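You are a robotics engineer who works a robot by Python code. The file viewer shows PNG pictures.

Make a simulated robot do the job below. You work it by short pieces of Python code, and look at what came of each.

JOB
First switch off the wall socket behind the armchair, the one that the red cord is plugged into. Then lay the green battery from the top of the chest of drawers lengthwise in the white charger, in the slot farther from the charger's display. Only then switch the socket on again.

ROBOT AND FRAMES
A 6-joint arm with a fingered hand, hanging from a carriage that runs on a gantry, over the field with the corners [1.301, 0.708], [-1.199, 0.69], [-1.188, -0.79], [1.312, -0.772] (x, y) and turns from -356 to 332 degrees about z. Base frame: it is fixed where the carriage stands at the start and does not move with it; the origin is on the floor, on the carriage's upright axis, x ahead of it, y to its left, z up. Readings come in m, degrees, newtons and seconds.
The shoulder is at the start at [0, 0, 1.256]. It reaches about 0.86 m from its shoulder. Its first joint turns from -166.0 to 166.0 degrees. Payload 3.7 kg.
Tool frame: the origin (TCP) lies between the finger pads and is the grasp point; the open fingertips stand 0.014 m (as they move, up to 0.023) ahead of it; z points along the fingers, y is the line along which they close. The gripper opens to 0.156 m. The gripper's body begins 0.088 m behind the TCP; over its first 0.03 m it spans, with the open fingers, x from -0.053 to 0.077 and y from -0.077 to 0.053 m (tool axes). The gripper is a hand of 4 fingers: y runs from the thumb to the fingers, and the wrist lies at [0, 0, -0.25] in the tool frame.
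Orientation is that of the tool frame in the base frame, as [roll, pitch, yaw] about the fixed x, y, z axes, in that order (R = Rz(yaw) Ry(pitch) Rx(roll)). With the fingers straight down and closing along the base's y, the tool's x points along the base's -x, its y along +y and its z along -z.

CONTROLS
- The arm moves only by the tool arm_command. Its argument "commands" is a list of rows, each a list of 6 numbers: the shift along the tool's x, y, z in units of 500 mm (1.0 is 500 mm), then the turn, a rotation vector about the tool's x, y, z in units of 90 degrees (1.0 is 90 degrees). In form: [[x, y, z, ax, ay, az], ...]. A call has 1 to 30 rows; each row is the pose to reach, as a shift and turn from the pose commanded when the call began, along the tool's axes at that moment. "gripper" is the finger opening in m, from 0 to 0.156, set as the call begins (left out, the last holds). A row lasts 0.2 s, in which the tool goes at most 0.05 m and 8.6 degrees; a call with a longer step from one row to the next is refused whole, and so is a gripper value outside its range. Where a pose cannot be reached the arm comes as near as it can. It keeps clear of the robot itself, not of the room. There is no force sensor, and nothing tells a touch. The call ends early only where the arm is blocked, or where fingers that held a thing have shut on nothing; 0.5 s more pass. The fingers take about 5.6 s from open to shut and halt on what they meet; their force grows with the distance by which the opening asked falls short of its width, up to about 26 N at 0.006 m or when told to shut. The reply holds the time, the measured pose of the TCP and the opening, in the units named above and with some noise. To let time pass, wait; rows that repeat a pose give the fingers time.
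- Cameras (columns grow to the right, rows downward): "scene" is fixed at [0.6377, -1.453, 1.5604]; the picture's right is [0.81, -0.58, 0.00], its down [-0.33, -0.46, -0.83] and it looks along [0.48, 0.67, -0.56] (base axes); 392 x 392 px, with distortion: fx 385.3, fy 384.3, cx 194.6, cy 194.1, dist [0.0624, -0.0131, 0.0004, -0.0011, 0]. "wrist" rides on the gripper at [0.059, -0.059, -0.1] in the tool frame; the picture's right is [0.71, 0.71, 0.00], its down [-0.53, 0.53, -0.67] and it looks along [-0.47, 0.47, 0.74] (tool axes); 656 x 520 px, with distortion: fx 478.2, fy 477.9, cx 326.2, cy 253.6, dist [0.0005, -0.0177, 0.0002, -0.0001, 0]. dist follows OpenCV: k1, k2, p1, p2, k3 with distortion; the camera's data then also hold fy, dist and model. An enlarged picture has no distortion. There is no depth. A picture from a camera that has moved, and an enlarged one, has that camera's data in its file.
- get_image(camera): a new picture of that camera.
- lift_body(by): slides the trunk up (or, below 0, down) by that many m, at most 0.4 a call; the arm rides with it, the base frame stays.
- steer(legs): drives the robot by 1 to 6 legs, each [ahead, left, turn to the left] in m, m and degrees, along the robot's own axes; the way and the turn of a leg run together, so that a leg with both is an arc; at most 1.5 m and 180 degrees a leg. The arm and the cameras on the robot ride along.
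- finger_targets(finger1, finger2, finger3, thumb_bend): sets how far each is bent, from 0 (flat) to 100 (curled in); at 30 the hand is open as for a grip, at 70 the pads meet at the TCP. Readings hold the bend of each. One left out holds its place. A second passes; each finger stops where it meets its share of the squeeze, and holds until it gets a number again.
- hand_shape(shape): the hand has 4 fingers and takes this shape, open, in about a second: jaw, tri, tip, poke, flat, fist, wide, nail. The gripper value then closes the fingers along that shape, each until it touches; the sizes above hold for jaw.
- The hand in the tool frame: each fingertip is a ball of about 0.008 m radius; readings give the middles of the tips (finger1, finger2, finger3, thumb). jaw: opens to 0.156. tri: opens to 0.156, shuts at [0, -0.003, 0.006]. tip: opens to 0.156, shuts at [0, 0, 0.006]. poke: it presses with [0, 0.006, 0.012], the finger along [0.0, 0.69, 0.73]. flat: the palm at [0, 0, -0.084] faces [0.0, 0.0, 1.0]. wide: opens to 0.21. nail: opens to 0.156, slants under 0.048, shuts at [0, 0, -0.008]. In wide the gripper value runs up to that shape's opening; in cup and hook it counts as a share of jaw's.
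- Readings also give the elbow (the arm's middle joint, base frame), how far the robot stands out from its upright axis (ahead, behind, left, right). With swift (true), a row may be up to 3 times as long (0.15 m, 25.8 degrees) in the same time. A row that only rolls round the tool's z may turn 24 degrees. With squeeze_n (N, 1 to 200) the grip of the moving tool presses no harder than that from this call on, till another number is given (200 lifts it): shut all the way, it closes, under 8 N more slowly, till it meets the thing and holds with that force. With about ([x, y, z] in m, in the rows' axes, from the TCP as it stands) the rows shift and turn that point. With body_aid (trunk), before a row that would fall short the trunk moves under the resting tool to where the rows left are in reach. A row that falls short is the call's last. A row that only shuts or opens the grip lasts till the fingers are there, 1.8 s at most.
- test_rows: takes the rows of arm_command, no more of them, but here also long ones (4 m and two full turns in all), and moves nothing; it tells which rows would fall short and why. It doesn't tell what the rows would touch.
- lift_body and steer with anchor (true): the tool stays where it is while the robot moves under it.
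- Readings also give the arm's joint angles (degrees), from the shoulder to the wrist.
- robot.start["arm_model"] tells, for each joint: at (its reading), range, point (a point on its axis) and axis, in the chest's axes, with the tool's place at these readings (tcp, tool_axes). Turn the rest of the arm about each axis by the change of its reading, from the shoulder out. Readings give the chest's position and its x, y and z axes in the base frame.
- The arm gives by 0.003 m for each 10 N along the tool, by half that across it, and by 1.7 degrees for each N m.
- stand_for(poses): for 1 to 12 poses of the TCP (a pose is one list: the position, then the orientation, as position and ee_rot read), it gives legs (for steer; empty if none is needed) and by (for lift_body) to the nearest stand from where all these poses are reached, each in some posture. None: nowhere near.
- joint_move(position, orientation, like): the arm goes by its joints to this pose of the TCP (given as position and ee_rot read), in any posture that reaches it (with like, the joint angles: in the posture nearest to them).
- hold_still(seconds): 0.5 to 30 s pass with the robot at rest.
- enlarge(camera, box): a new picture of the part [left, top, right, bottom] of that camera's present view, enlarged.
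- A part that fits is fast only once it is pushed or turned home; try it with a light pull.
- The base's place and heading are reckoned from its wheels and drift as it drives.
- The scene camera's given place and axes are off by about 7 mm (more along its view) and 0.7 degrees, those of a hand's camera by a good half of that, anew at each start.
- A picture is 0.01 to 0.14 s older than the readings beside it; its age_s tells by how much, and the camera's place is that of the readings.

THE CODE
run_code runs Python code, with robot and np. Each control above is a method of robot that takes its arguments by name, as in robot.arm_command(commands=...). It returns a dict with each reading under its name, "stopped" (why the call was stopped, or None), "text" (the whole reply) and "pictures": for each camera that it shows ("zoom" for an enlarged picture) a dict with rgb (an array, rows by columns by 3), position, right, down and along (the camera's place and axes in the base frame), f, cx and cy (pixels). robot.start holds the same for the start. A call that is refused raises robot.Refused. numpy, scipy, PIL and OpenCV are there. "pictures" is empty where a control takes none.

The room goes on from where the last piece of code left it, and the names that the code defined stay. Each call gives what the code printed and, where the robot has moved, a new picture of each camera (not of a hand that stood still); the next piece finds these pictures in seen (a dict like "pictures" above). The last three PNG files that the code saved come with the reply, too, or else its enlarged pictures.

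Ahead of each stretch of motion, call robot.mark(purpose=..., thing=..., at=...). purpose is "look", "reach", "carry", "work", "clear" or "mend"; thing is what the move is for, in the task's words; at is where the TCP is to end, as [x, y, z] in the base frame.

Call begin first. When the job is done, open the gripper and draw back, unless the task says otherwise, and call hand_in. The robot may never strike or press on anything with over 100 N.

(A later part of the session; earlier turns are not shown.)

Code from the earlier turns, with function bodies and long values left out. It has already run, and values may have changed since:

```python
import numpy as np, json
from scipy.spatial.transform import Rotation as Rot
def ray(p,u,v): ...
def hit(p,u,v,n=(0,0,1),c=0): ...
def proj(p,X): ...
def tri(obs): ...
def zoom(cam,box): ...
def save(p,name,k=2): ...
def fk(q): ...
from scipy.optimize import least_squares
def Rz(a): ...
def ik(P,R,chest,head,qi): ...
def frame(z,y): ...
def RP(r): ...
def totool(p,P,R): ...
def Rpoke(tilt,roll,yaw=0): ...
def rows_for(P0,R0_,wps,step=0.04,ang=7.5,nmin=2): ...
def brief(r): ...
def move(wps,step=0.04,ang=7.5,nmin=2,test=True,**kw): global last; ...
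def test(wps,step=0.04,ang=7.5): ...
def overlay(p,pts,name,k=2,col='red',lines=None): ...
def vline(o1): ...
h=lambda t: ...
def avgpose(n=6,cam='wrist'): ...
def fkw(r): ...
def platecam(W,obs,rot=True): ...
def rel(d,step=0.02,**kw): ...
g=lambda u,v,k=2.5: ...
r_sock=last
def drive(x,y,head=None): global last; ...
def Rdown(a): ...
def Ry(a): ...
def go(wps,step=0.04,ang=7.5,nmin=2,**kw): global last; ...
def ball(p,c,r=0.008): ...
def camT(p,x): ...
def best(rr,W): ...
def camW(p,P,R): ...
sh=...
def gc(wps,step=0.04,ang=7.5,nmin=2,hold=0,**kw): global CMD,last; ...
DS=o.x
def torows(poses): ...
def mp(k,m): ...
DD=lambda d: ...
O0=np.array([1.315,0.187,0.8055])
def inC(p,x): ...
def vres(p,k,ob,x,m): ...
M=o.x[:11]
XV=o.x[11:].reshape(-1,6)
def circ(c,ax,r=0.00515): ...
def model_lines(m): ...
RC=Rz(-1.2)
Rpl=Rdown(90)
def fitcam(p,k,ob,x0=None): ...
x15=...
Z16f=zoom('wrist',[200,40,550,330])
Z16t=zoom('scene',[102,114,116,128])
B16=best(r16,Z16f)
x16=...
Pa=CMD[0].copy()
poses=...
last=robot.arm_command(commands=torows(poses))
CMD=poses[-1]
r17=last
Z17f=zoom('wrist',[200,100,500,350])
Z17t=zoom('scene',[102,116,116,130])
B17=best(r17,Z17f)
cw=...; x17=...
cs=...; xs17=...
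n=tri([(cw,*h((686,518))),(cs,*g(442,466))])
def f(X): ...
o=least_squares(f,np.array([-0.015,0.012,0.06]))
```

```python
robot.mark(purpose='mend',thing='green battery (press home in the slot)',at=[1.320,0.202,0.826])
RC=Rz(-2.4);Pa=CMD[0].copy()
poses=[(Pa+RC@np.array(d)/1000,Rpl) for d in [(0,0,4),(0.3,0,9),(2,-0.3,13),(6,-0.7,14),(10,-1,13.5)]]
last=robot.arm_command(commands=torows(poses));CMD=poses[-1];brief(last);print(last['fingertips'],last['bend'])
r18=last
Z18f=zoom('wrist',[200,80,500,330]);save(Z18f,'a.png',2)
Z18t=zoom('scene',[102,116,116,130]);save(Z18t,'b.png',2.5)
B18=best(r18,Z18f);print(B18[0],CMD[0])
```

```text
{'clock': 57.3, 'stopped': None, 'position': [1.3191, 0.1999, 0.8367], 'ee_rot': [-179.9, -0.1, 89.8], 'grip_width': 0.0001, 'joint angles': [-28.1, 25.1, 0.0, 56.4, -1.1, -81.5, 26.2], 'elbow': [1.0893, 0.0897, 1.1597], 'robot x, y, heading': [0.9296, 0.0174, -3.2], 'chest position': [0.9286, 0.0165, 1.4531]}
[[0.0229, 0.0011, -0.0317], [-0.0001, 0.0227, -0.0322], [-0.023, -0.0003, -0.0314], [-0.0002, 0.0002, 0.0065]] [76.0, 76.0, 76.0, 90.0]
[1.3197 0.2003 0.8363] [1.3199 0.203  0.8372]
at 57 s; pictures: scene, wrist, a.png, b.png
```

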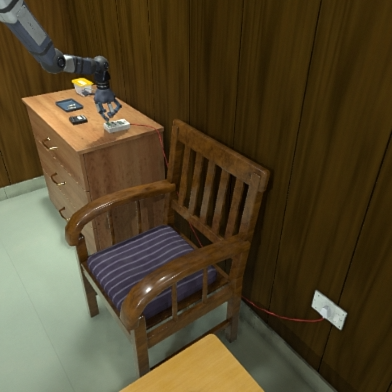

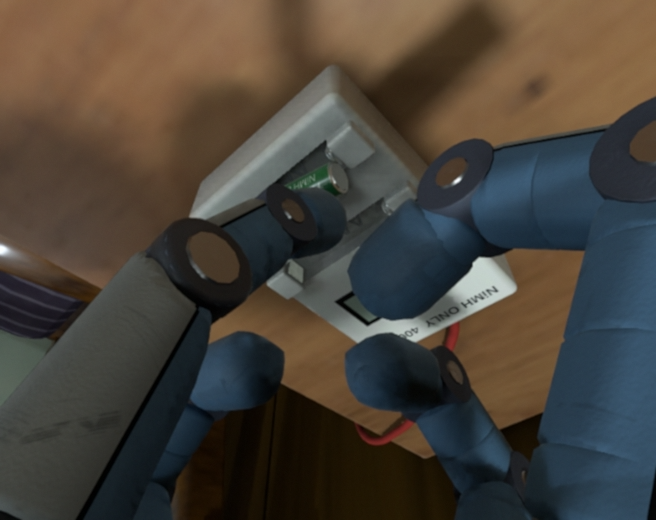

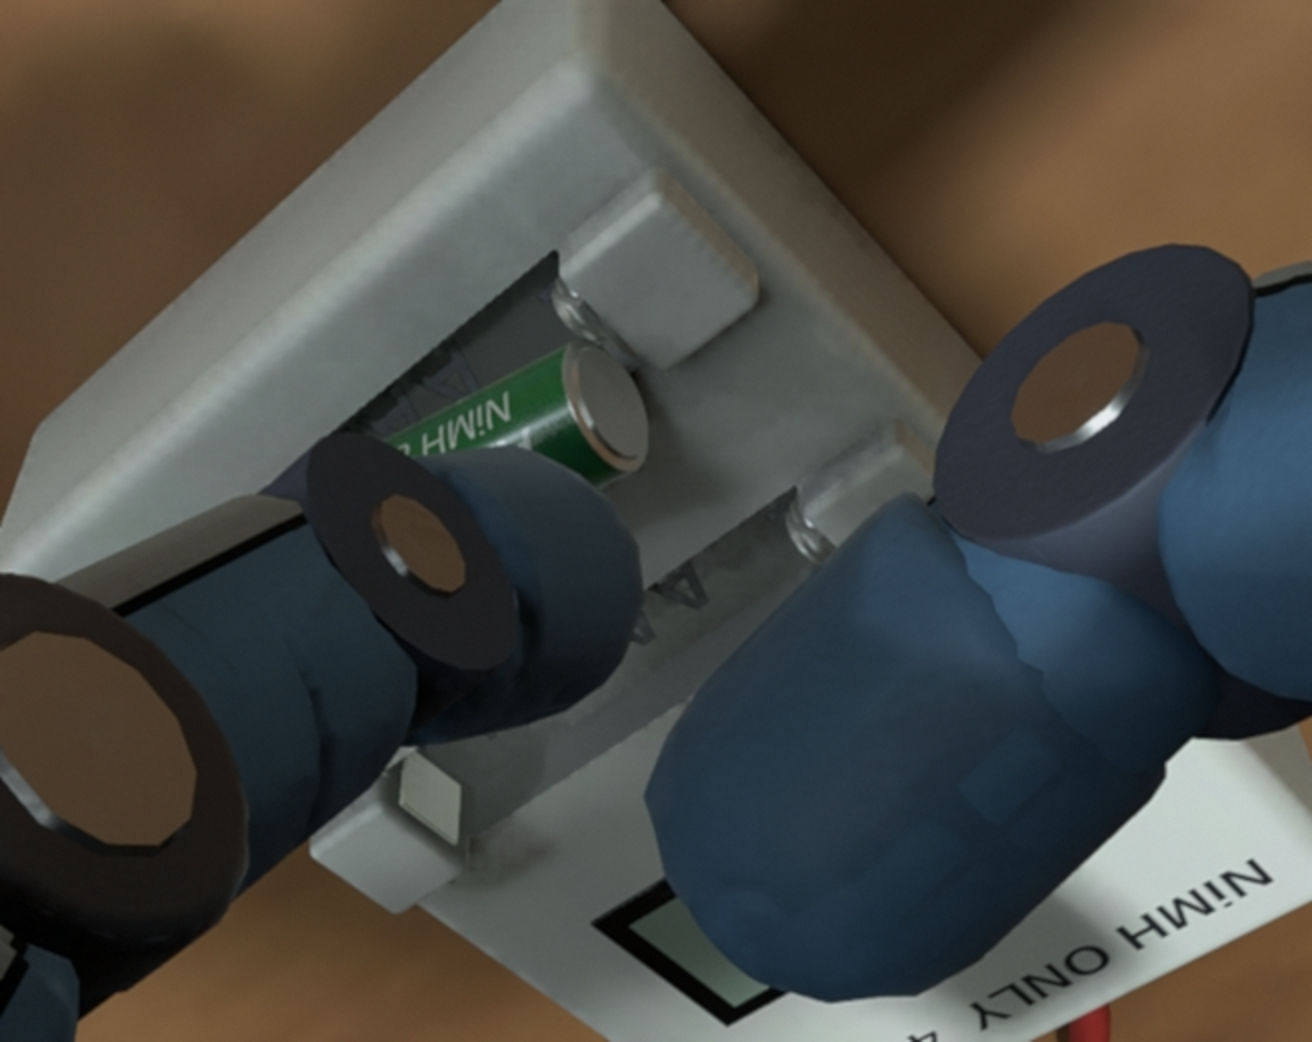

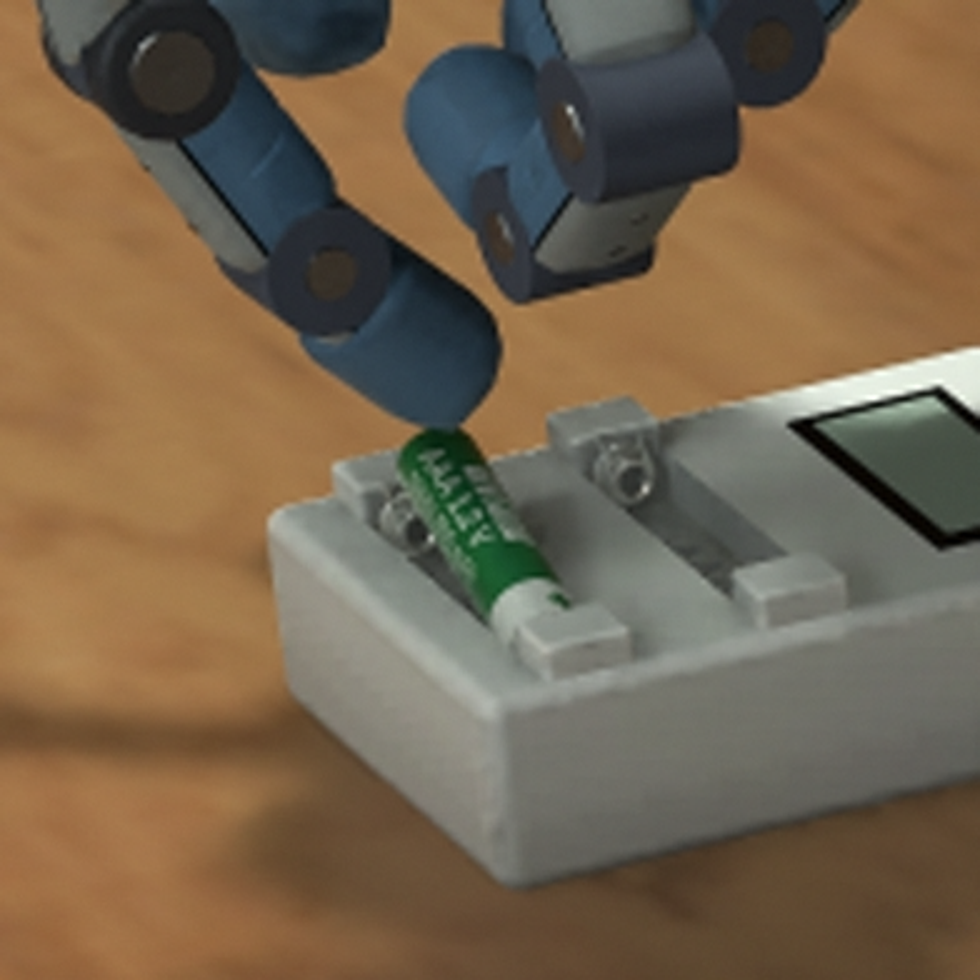

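```python
cw,x18=fitcam(camW(Z18f,*B18),2,{'0si-':(563,277),'0so-':(659,191),'0so+':(762,294),'0si+':(663,372),'E':(556,248),'1po-':(308,855),'1po+':(397,915),'D1':(590,923),'D0':(728,1028)},x17)
cs=inC(sh(Z18t,DS),xs17)
n=tri([(cw,*h((605,408))),(cs,*g(438,466))]);print(n)
def f(X): return np.r_[(proj(cw,X+[0,0.0087,0])[0]-h((420,544))),(proj(cs,X-[0,0.0087,0])[0]-g(333,273))]
o=least_squares(f,np.array([-0.015,0.012,0.06]));print('joint',o.x,o.fun)
for uv in [(390,413),(420,426),(445,430),(460,425),(485,397),(501,355)]: print('tip outline',hit(cs,*g(*uv),(0,1,0),o.x[1]))
print('tcp',RC.T@(B18[0]-O0-x18[:3]))
```

```text
fit [1.3163 0.1888 0.8081] [ 0.0362  0.1676 -2.6182] 1.02
(array([0.0031, 0.0194, 0.0068]), array([0.0003, 0.0003]))
joint [-0.0136  0.0115  0.0409] [ 0.4477  0.7366 -1.8463  1.4731]
tip outline [-0.0051  0.0115  0.0183]
tip outline [-0.0016  0.0115  0.0158]
tip outline [0.0015 0.0115 0.0145]
tip outline [0.0034 0.0115 0.0147]
tip outline [0.007  0.0115 0.0175]
tip outline [0.0097 0.0115 0.0223]
tcp [0.0029 0.0116 0.0282]
at 57 s; pictures: none, as the robot has not moved
```

```python
Pa=CMD[0].copy()
poses=[(Pa+RC@np.array(d)/1000,Rpl) for d in [(1.6,0.5,-2.5),(1.6,0.6,-4.2),(0.7,0.7,-5.5),(-0.2,0.8,-7),(-0.8,1,-8.5)]]
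last=robot.arm_command(commands=torows(poses));CMD=poses[-1];brief(last);print(last['fingertips'],last['bend'])
r19=last
Z19f=zoom('wrist',[200,80,500,330]);save(Z19f,'a.png',2)
Z19t=zoom('scene',[102,116,116,130]);save(Z19t,'b.png',2.5)
B19=best(r19,Z19f);print(B19[0],CMD[0])
```

```text
{'clock': 58.8, 'stopped': None, 'position': [1.3178, 0.2022, 0.8291], 'ee_rot': [-179.9, -0.1, 89.8], 'grip_width': 0.0001, 'joint angles': [-28.5, 25.5, 0.0, 53.9, -0.9, -79.4, 26.3], 'elbow': [1.0908, 0.0914, 1.1597], 'robot x, y, heading': [0.9296, 0.0174, -3.2], 'chest position': [0.9286, 0.0166, 1.453]}
[[0.0229, 0.0011, -0.0317], [-0.0001, 0.0227, -0.0322], [-0.023, -0.0003, -0.0314], [-0.0001, -0.0008, 0.0073]] [76.0, 76.0, 76.0, 91.0]
[1.3181 0.2026 0.8282] [1.3192 0.204  0.8287]
at 59 s; pictures: scene, wrist, a.png, b.png
```

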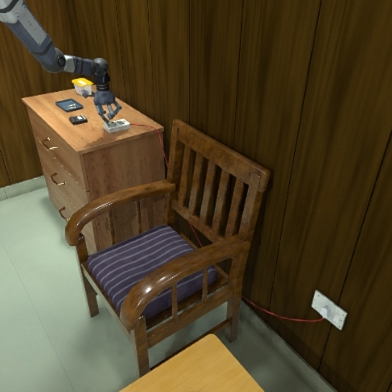

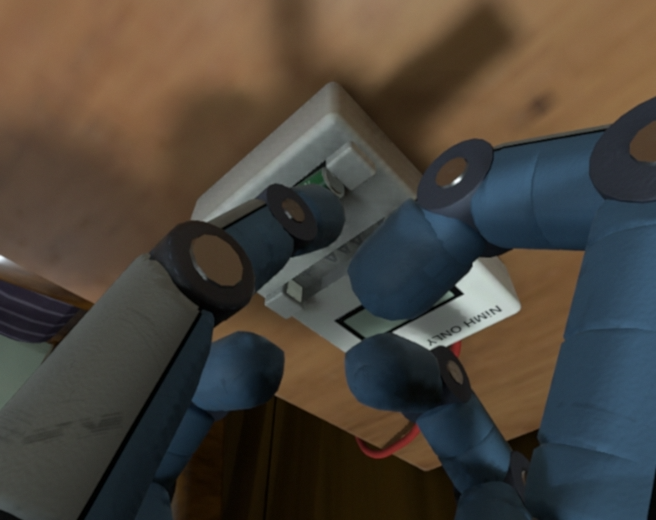

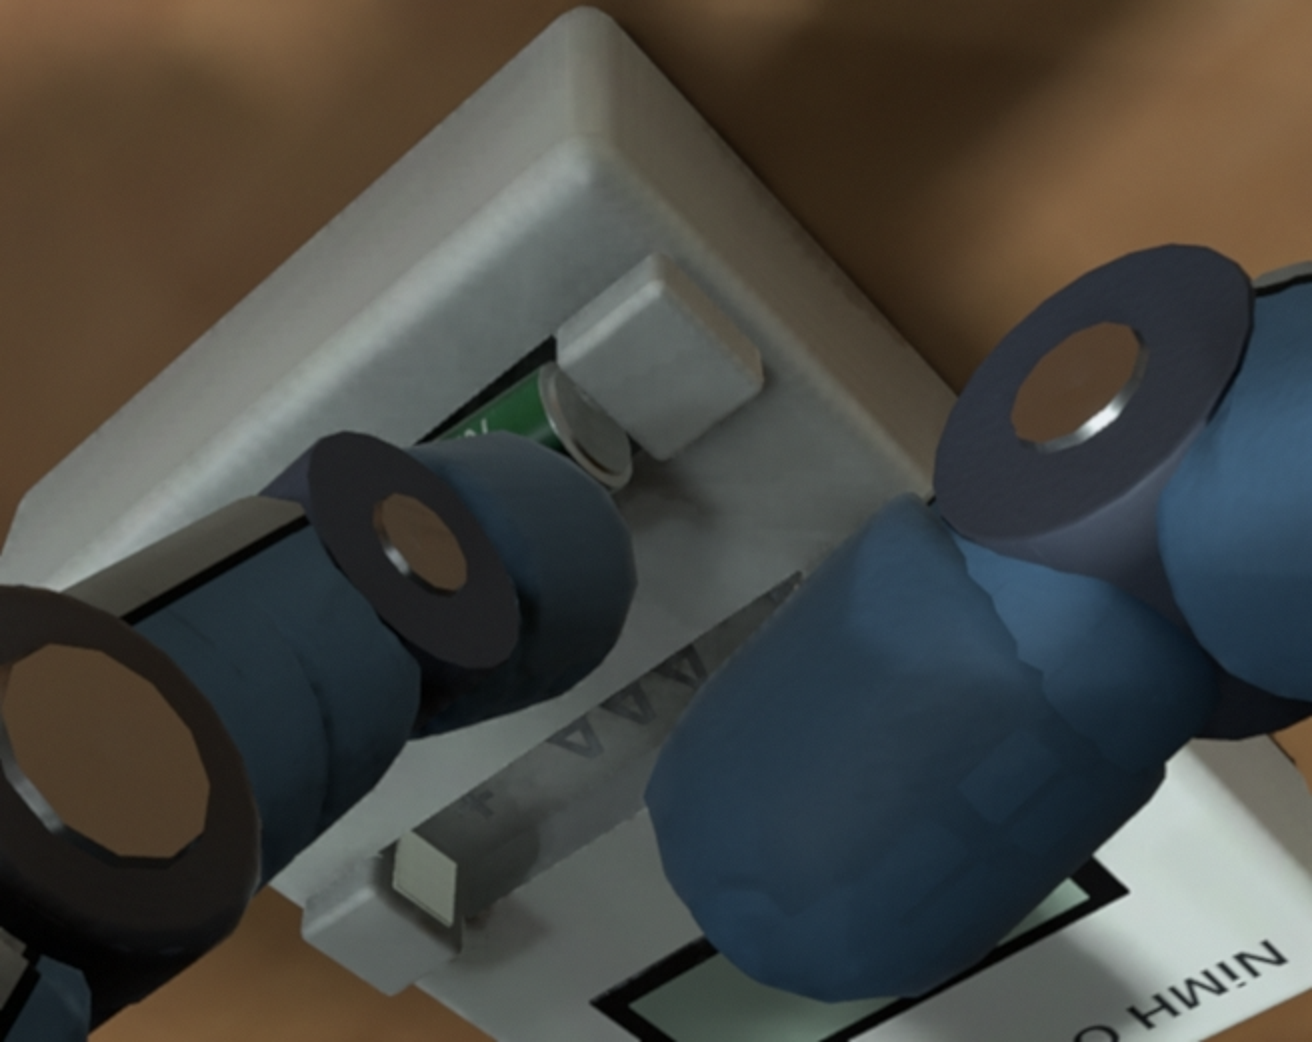

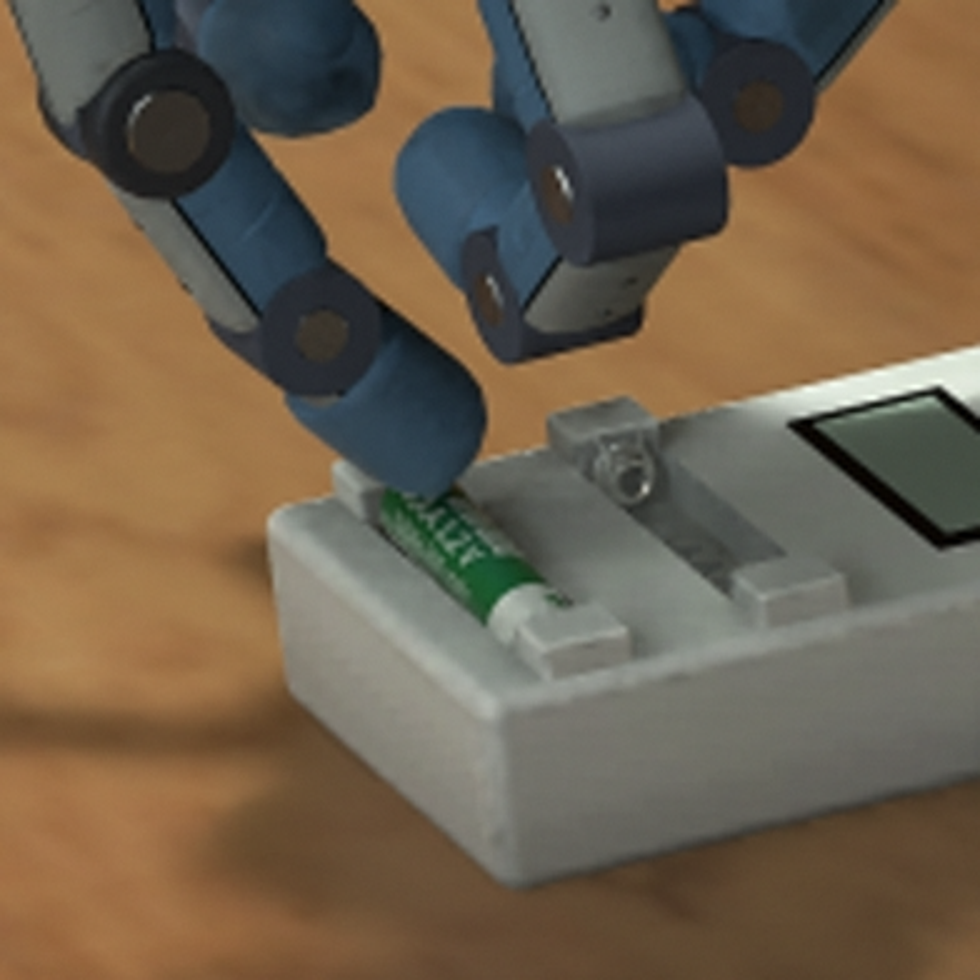

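```python
cw,x19=fitcam(camW(Z19f,*B19),2,{'0si-':(559,363),'0so-':(660,280),'0so+':(767,385),'0si+':(662,464),'E':(554,333),'1po-':(299,936),'1po+':(389,997),'D1':(587,1001),'D3':(1131,891)},x17)
print('neg end',hit(cw,*h((585,427)),(1,0,0),0))
robot.mark(purpose='work',thing='green battery (press home in the slot)',at=[1.319,0.203,0.824])
gc([(CMD[0]+RC@[0.0005,0.0002,-0.0045],Rpl)],0.002)
r20=last
Z20f=zoom('wrist',[200,100,500,350]);save(Z20f,'a.png',2)
Z20t=zoom('scene',[102,116,116,130]);save(Z20t,'b.png',2.5)
B20=best(r20,Z20f);print(B20[0],CMD[0])
```

```text
fit [1.3159 0.1895 0.8082] [ 0.3224  0.2965 -2.6319] 0.77
neg end [0.     0.0207 0.0033]
{'clock': 59.8, 'stopped': None, 'position': [1.3198, 0.2027, 0.8241], 'ee_rot': [-179.8, -0.1, 89.8], 'grip_width': 0.0001, 'joint angles': [-28.4, 26.0, 0.0, 52.0, -0.8, -78.1, 26.1], 'elbow': [1.0925, 0.0947, 1.1631], 'robot x, y, heading': [0.9296, 0.0174, -3.2], 'chest position': [0.9287, 0.0166, 1.4531]}
[[0.0229, 0.0011, -0.0317], [-0.0001, 0.0227, -0.0322], [-0.023, -0.0003, -0.0314], [0.0, 0.0004, 0.0056]] [76.0, 76.0, 76.0, 91.0]
[1.3197 0.2022 0.8239] [1.3197 0.2042 0.8242]
at 60 s; pictures: scene, wrist, a.png, b.png
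```

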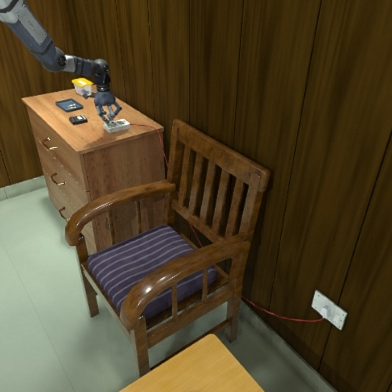

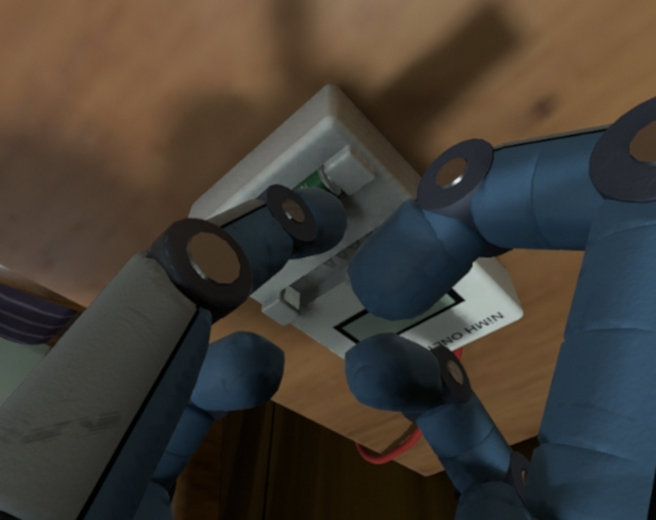

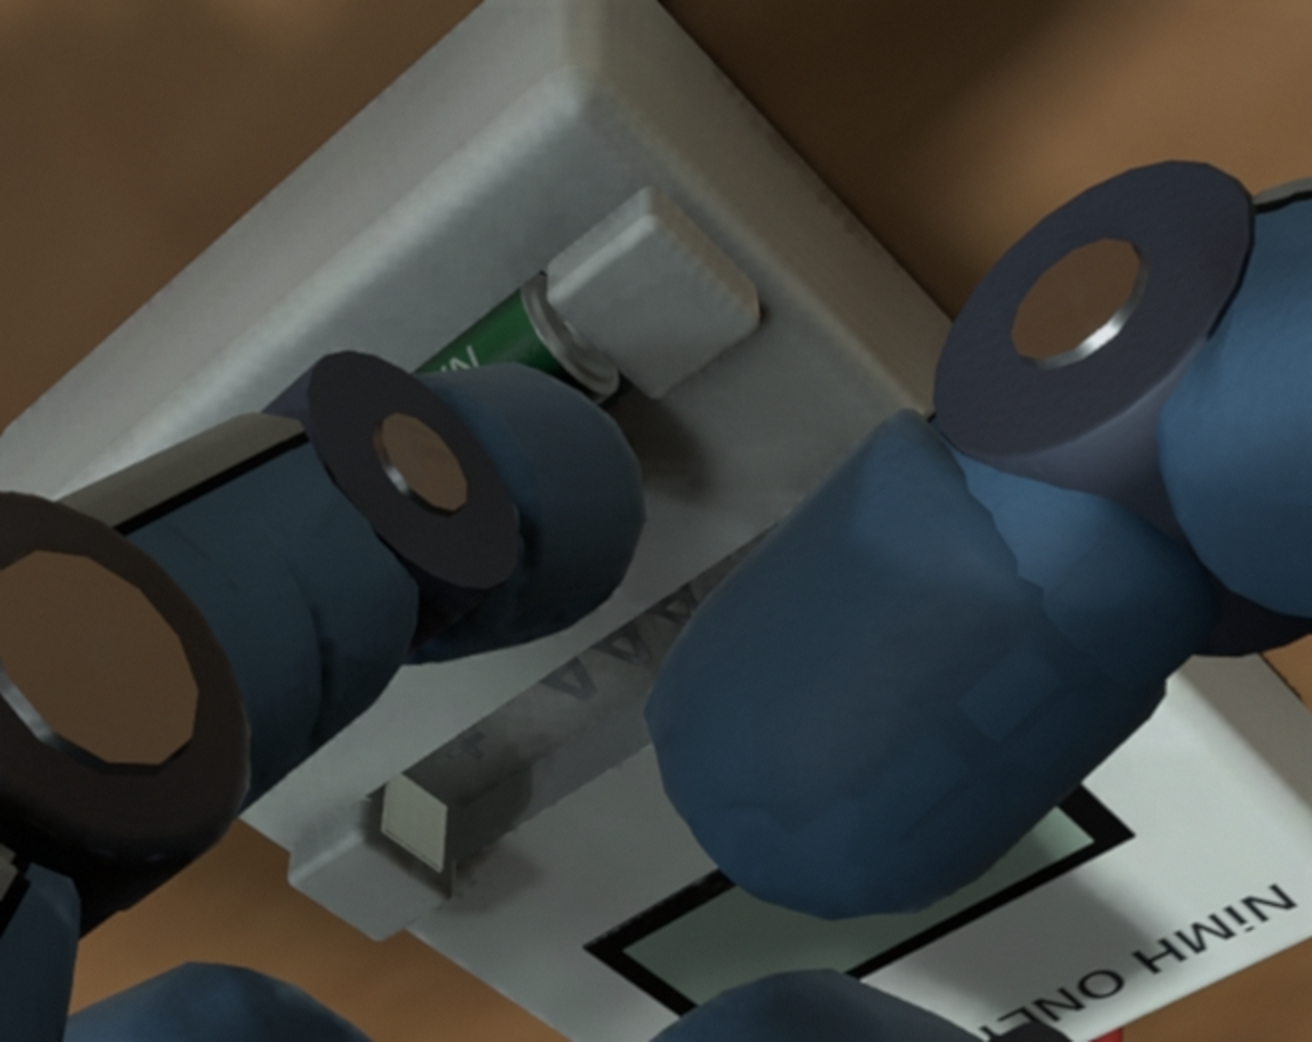

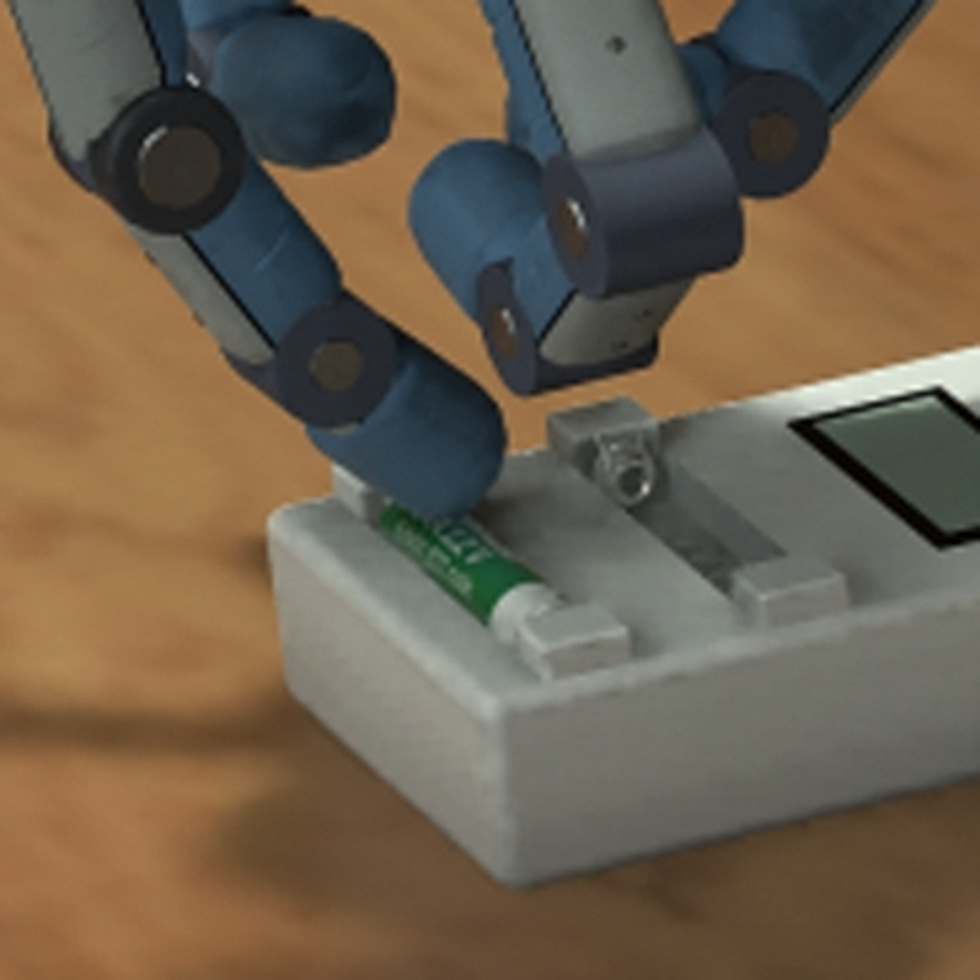

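```python
cw,x20=fitcam(camW(Z20f,*B20),2,{'0si-':(548,299),'0so-':(652,213),'0so+':(764,319),'0si+':(655,402),'1po-':(286,880),'1po+':(378,943),'D1':(581,946),'D3':(1137,833)},x17)
cs=inC(sh(Z20t,DS),xs17)
# rim of the minus end (green/metal border)
rim=[(520,292),(523,310),(536,335),(556,361),(578,385),(596,399)]
def f(x):
    C=(proj(cw,circ(np.array([x[0],x[1],x[2]]),np.array([0,1.,0])))+.5)*2-.5
    t=np.linspace(0,39,2000);C=np.stack([np.interp(t,np.arange(40),C[:,i]) for i in (0,1)],1)
    return np.r_[[np.min(np.linalg.norm(C-p,axis=1)) for p in rim],x[0]/0.0003]
o=least_squares(f,np.array([0,0.02,0.]),x_scale=0.001,diff_step=None);print(o.x,o.fun)
def f2(X): return np.r_[(proj(cw,X+[0,0.0087,0])[0]-h((421,462))),(proj(cs,X-[0,0.0087,0])[0]-g(337,367))]
o2=least_squares(f2,np.array([-0.015,0.012,0.06]));print('joint',o2.x)
Ls=model_lines(M)+[circ(np.array([0,y,z]),np.array([0,1.,0])) for y,z in [(o.x[1],o.x[2]),(-0.0214,-0.0006)]]
overlay(cw,[],'a.png',2,lines=Ls);overlay(cs,[],'b.png',2.5,lines=Ls)
```

```text
fit [1.3162 0.1895 0.8082] [ 0.278   0.3251 -2.6103] 0.82
[-0.0001  0.0204  0.    ] [ 0.5261  1.0391  0.2283  1.8522  0.617   1.554  -0.3035]
joint [-0.0138  0.013   0.0287]
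at 60 s; pictures: a.png, b.png
```

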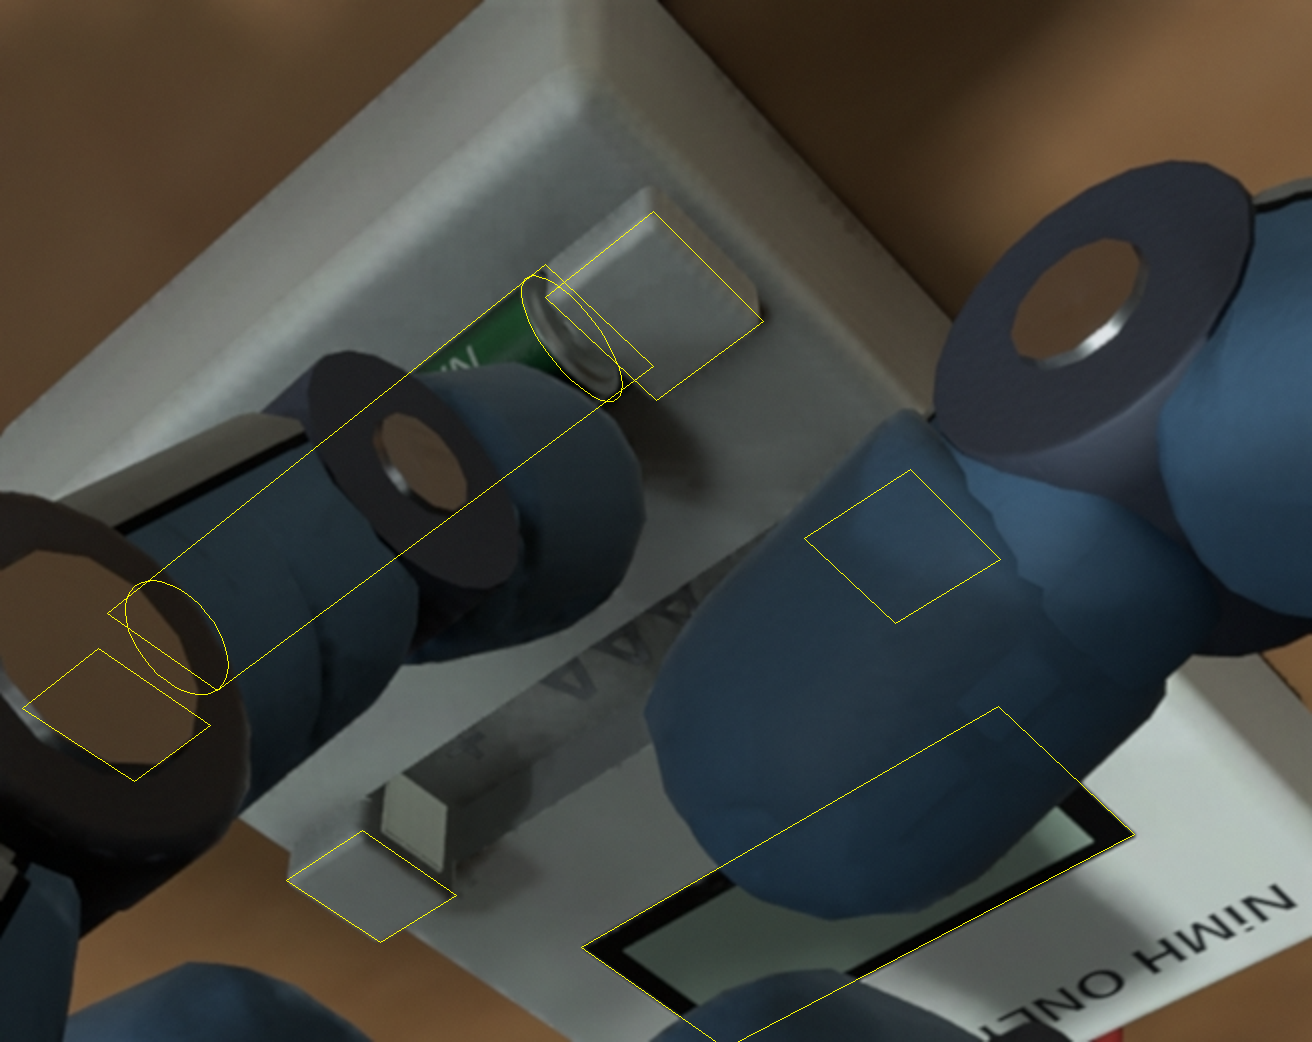

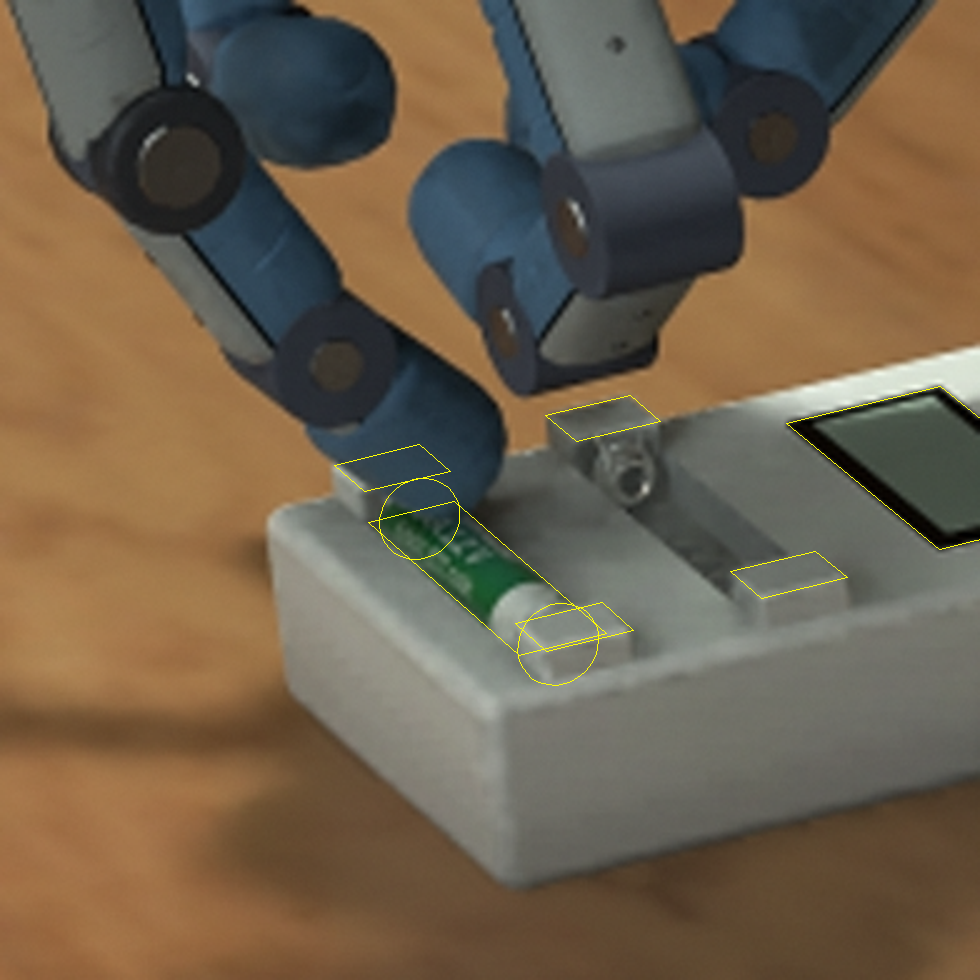

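```python
Pa=CMD[0].copy()
poses=[(Pa+RC@np.array(d)/1000,Rpl) for d in [(-0.8,0,-0.8),(-1.4,0,-1.7)]]
last=robot.arm_command(commands=torows(poses));CMD=poses[-1];brief(last);print(last['fingertips'])
Z21f=zoom('wrist',[200,100,500,350]);save(Z21f,'a.png',1.5)
robot.mark(purpose='clear',thing='green battery',at=[1.318,0.200,0.865])
gc([(CMD[0]+[0,0,0.01],Rpl),(CMD[0]+[0,-0.003,0.04],Rpl)],0.014)
r22=last
Z22f=zoom('wrist',[180,30,430,250]);save(Z22f,'b.png',2)
Z22t=zoom('scene',[102,116,116,130]);save(Z22t,'c.png',2.5)
B22=best(r22,Z22f)
```

```text
{'clock': 60.7, 'stopped': None, 'position': [1.3196, 0.203, 0.8242], 'ee_rot': [-179.9, -0.2, 89.8], 'grip_width': 0.0001, 'joint angles': [-28.6, 26.0, 0.0, 52.0, -0.7, -77.9, 26.3], 'elbow': [1.0925, 0.0947, 1.1631], 'robot x, y, heading': [0.9296, 0.0174, -3.2], 'chest position': [0.9288, 0.0166, 1.4531]}
[[0.0229, 0.0011, -0.0317], [-0.0001, 0.0227, -0.0322], [-0.023, -0.0003, -0.0314], [0.0001, 0.0017, 0.0053]]
{'clock': 62.1, 'stopped': None, 'position': [1.3176, 0.1983, 0.863], 'ee_rot': [-180.0, -0.2, 89.9], 'grip_width': 0.0001, 'joint angles': [-27.6, 23.0, 0.0, 65.8, -3.9, -88.8, 28.4], 'elbow': [1.0777, 0.0809, 1.1535], 'robot x, y, heading': [0.9296, 0.0174, -3.2], 'chest position': [0.9286, 0.0166, 1.4531]}
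[[0.0229, 0.0011, -0.0317], [-0.0001, 0.0227, -0.0322], [-0.023, -0.0003, -0.0314], [-0.0003, -0.0006, 0.0069]] [76.0, 76.0, 76.0, 91.0]
at 62 s; pictures: scene, wrist, a.png, b.png, c.png
```

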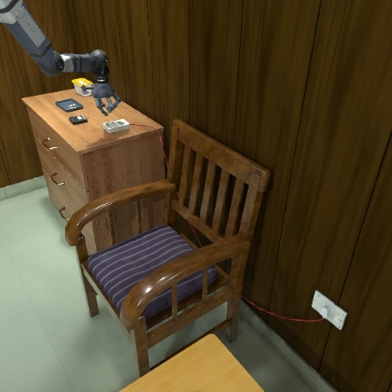

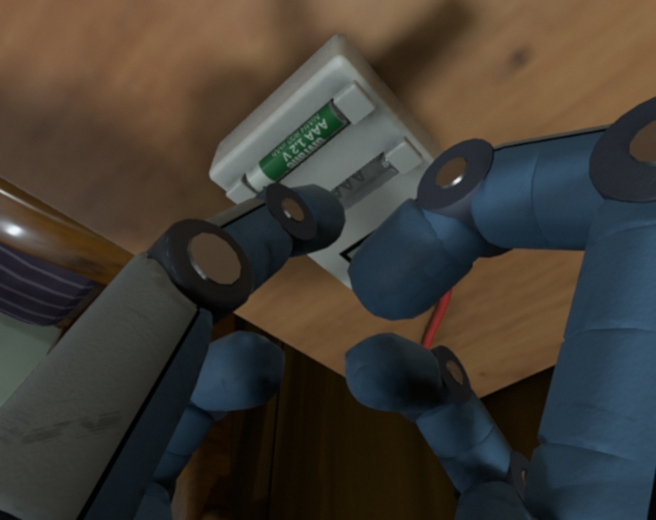

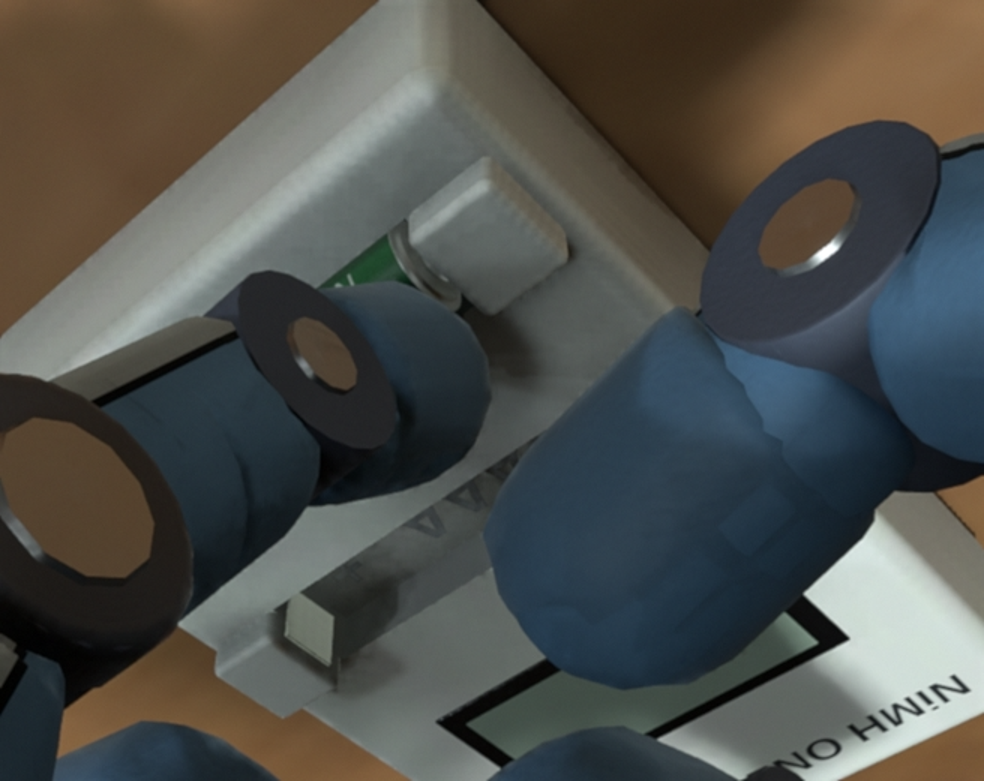

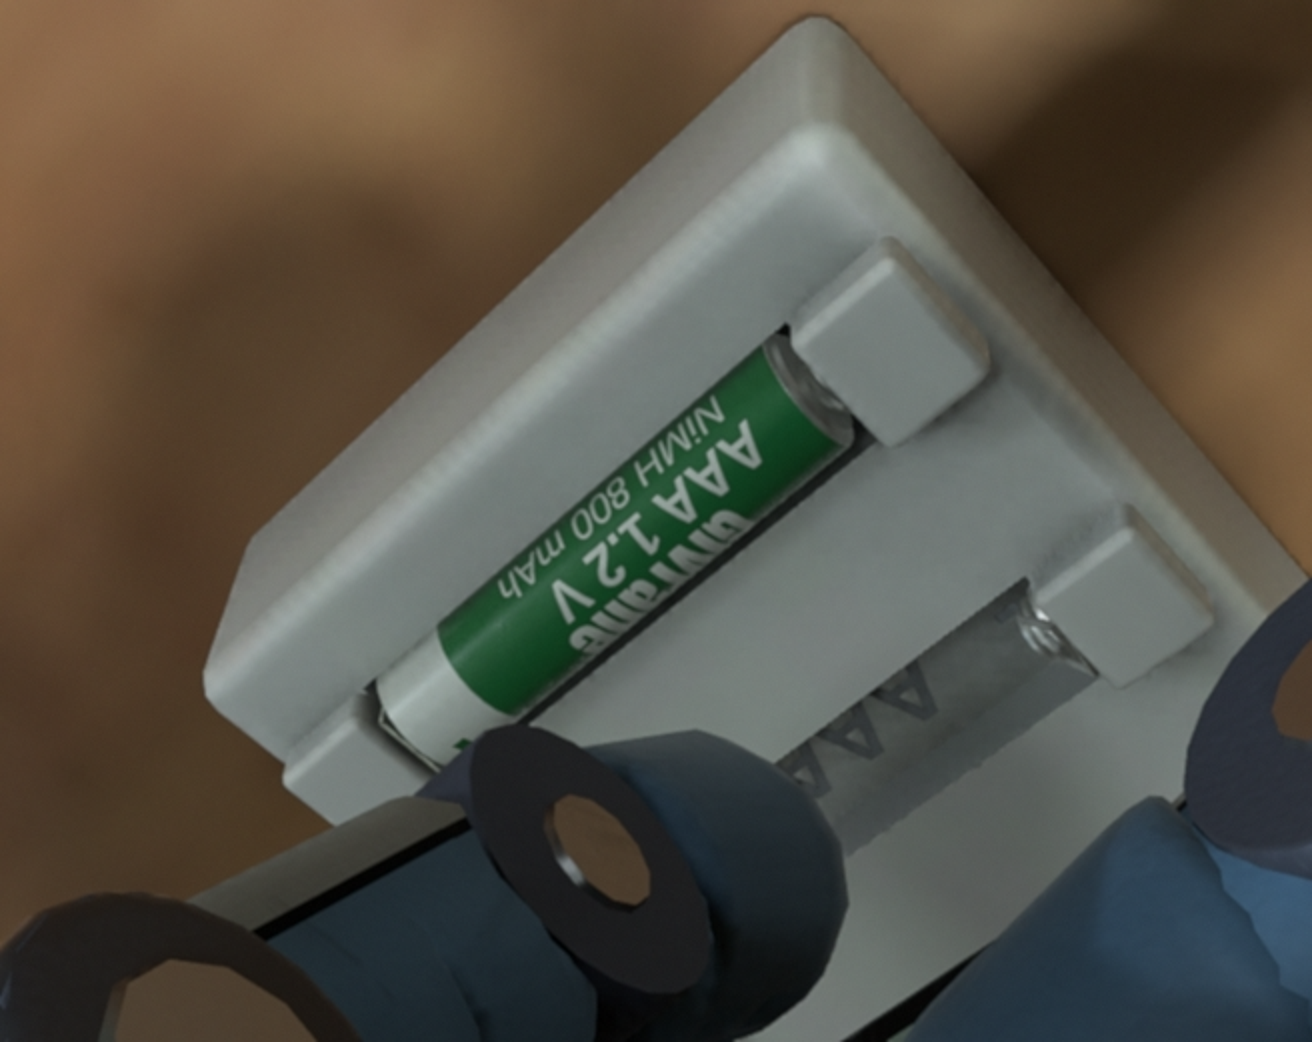

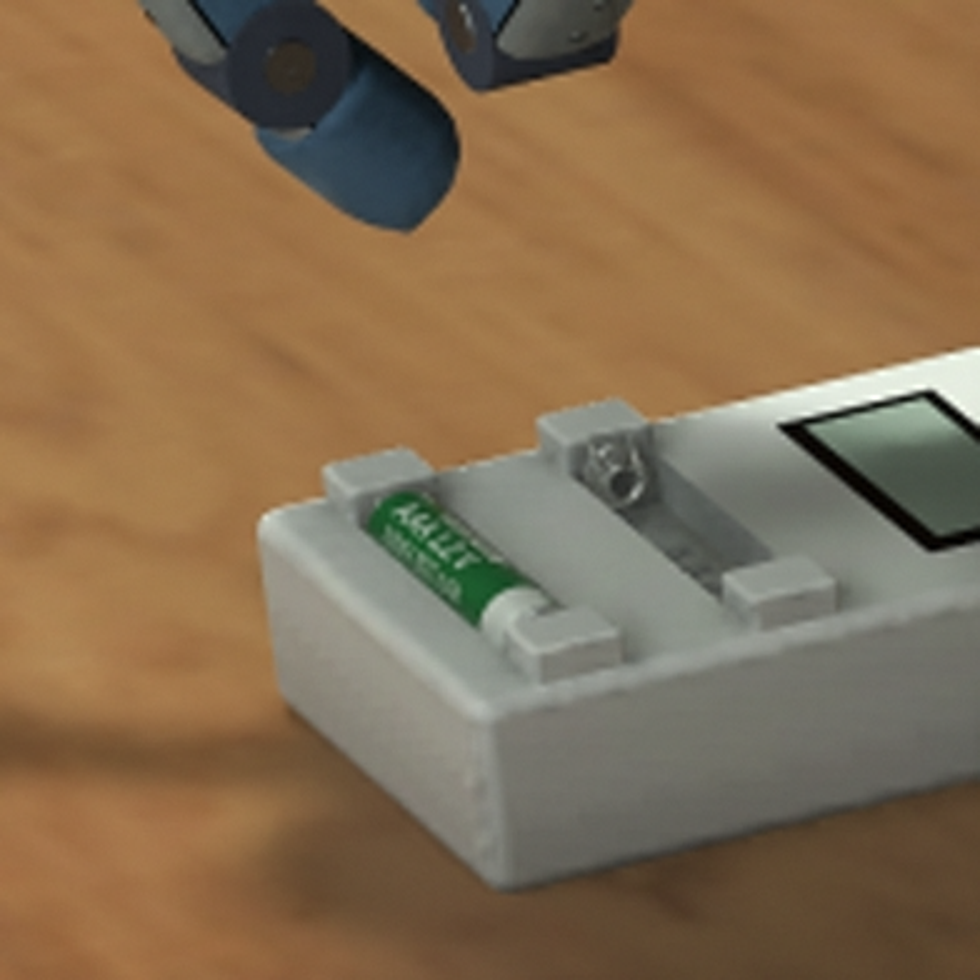

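```python
cw,x22=fitcam(camW(Z22f,*B22),2,{'0si-':(790,343),'0so-':(889,253),'0so+':(995,366),'0si+':(891,452),'1si-':(1031,603),'1so-':(1128,525),'1so+':(1217,621),'1si+':(1120,691),'0po-':(279,784)},x17)
def rimfit(rim,y0):
    def f(x):
        C=(proj(cw,circ(np.array([0,x[0],x[1]]),np.array([0,1.,0])))+.5)*2-.5
        t=np.linspace(0,39,4000);C=np.stack([np.interp(t,np.arange(40),C[:,i]) for i in (0,1)],1)
        return np.array([np.min(np.linalg.norm(C-p,axis=1)) for p in rim])
    b=min((np.sum(f((y,z))**2),y,z) for y in y0+np.arange(-0.0012,0.0012,0.0002) for z in np.arange(-0.003,0.002,0.0002));return b
print(rimfit([(762,350),(769,371),(788,397),(812,424),(838,446)],0.0204))
print(rimfit([(437,630),(444,655),(462,681),(485,702),(505,712)],-0.0148))
# path back to the socket pose, by joint interpolation
ch=np.array(last['chest position']);q1=np.array(last['joint angles'])
Rp=Rpoke(20,60,-3)
Pq=ch+np.array([0.372,-0.262,-0.495])
q2,e,pts=ik(Pq,Rp,ch,-3.2,r_sock['joint angles']);print(q2,e,Pq)
N=19;w=np.ones(N);w[0]=w[-1]=0.5;ts=np.cumsum(w)/w.sum()
off=CMD[0]-(Rz(-3.2)@fk(q1)[0]+ch)
poses=[]
for t in ts:
    p,Rr,_=fk(q1+(q2-q1)*t);poses.append((Rz(-3.2)@p+ch+off,Rz(-3.2)@Rr))
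pp=[CMD]+poses
for a,b in zip(pp,pp[1:]): print(b[0],round(np.linalg.norm(a[0]-b[0]),3),round(np.degrees(Rot.from_matrix(a[1].T@b[1]).magnitude()),1),b[0]+b[1]@[0.08,-0.08,-0.1])
rows=torows(poses);print(robot.test_rows(commands=rows)['text'])
```

```text
fit [1.3145 0.1897 0.8081] [ 0.1013  0.059  -2.6286] 0.78
(np.float64(4.779468302650516), np.float64(0.02), np.float64(-0.0013999999999999993))
(np.float64(2.053772600169364), np.float64(-0.0148), np.float64(-0.0019999999999999996))
[  71.8853    5.5834    0.       73.7505  -68.7642  -16.4075 -130.584 ] 1.4952205255906387e-12 [ 1.3006 -0.2454  0.9581]
[1.3297 0.1871 0.86  ] 0.018 3.8 [1.2426 0.2607 0.959 ]
[1.3502 0.1581 0.8559] 0.036 7.7 [1.2494 0.2183 0.9508]
[1.3676 0.1285 0.8528] 0.034 7.7 [1.2546 0.1748 0.9417]
[1.3817 0.0987 0.8508] 0.033 7.8 [1.2584 0.1308 0.9318]
[1.3928 0.0687 0.8499] 0.032 7.8 [1.2611 0.0868 0.9215]
[1.4008 0.0391 0.8502] 0.031 7.8 [1.2629 0.0431 0.9113]
[1.406  0.0099 0.8516] 0.03 7.8 [1.2639 0.0003 0.9017]
[ 1.4084 -0.0186  0.8543] 0.029 7.8 [ 1.2643 -0.0413  0.8932]
[ 1.4082 -0.0463  0.8582] 0.028 7.9 [ 1.264  -0.0814  0.8862]
[ 1.4054 -0.0729  0.8633] 0.027 7.9 [ 1.2631 -0.1198  0.8812]
[ 1.4004 -0.0983  0.8697] 0.027 8.0 [ 1.2612 -0.1563  0.8788]
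[ 1.3931 -0.1225  0.8774] 0.026 8.1 [ 1.2584 -0.1906  0.8793]
[ 1.3838 -0.1452  0.8863] 0.026 8.2 [ 1.2541 -0.2226  0.883 ]
[ 1.3725 -0.1666  0.8965] 0.026 8.3 [ 1.2482 -0.252   0.8902]
[ 1.3595 -0.1864  0.908 ] 0.026 8.4 [ 1.2403 -0.2787  0.9009]
[ 1.3448 -0.2047  0.9207] 0.027 8.5 [ 1.2299 -0.3025  0.915 ]
[ 1.3285 -0.2213  0.9345] 0.027 8.7 [ 1.2169 -0.3229  0.9324]
[ 1.3108 -0.2363  0.9494] 0.028 8.8 [ 1.2009 -0.3398  0.9527]
[ 1.3014 -0.2431  0.9572] 0.014 4.5 [ 1.1918 -0.3468  0.9639]
every row is in reach
fingertips at the last pose, as now bent (base frame): [[1.264, -0.255, 0.949], [1.269, -0.223, 0.957], [1.279, -0.232, 0.986], [1.308, -0.245, 0.954]]
at 62 s; pictures: scene, wrist
```

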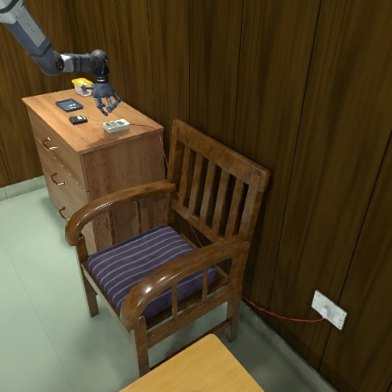

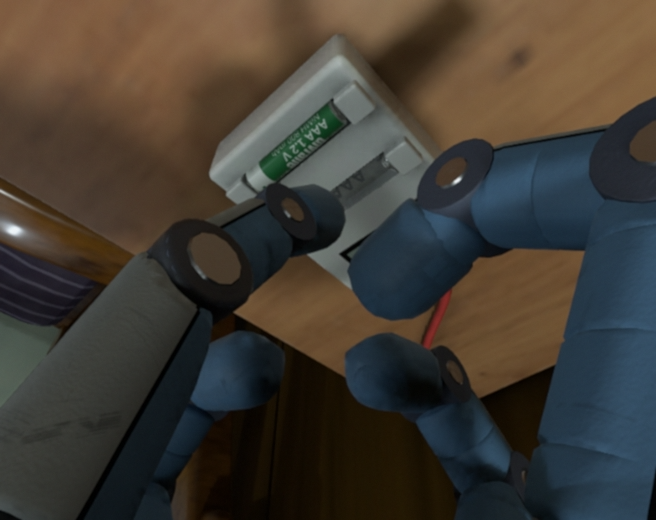

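```python
N=22;w=np.ones(N);w[0]=w[-1]=0.5;ts=np.cumsum(w)/w.sum()
poses=[]
for t in ts:
    p,Rr,_=fk(q1+(q2-q1)*t+np.sin(np.pi*t)*np.array([0,-7,0,17,0,-10,0]));poses.append((Rz(-3.2)@p+ch+off,Rz(-3.2)@Rr))
pp=[CMD]+poses
mx=max(np.degrees(Rot.from_matrix(a[1].T@b[1]).magnitude()) for a,b in zip(pp,pp[1:]))
PP=np.array([p for p,_ in poses]);print(mx,PP.max(0),PP.min(0))
rows=torows(poses);t=robot.test_rows(commands=rows)['text'];print(t)
if t.startswith('every') and mx<8.5 and PP[:,0].max()<1.41 and PP[:,2].min()>0.85:
    robot.mark(purpose='reach',thing='wall socket switch',at=[1.50,-1.03,0.445])
    last=robot.arm_command(commands=rows);CMD=poses[-1];brief(last)
    if last['stopped'] is None and np.linalg.norm(np.array(last['position'])-CMD[0])<0.01:
        drive(1.09,-0.762)
```

```text
7.014460380977435 [1.3773 0.188  0.9572] [ 1.3014 -0.2431  0.8623]
every row is in reach
fingertips at the last pose, as now bent (base frame): [[1.264, -0.255, 0.949], [1.269, -0.223, 0.957], [1.279, -0.232, 0.986], [1.308, -0.245, 0.954]]
{'clock': 66.9, 'stopped': None, 'position': [1.3026, -0.2441, 0.9577], 'ee_rot': [-126.4, 54.5, -124.1], 'grip_width': 0.0001, 'joint angles': [71.0, 5.4, 0.0, 73.9, -67.9, -16.4, -130.4], 'elbow': [0.9462, -0.0478, 1.1191], 'robot x, y, heading': [0.9296, 0.0174, -3.2], 'chest position': [0.9286, 0.0166, 1.4531]}
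{'clock': 71.2, 'stopped': None, 'position': [1.4481, -1.0267, 0.9568], 'ee_rot': [-126.5, 54.6, -125.1], 'grip_width': 0.0001, 'joint angles': [71.0, 5.3, 0.0, 73.9, -67.8, -16.4, -130.3], 'elbow': [1.0955, -0.824, 1.118], 'robot x, y, heading': [1.0775, -0.7584, -4.0], 'chest position': [1.0776, -0.7613, 1.454]}
at 71 s; pictures: scene, wrist
```

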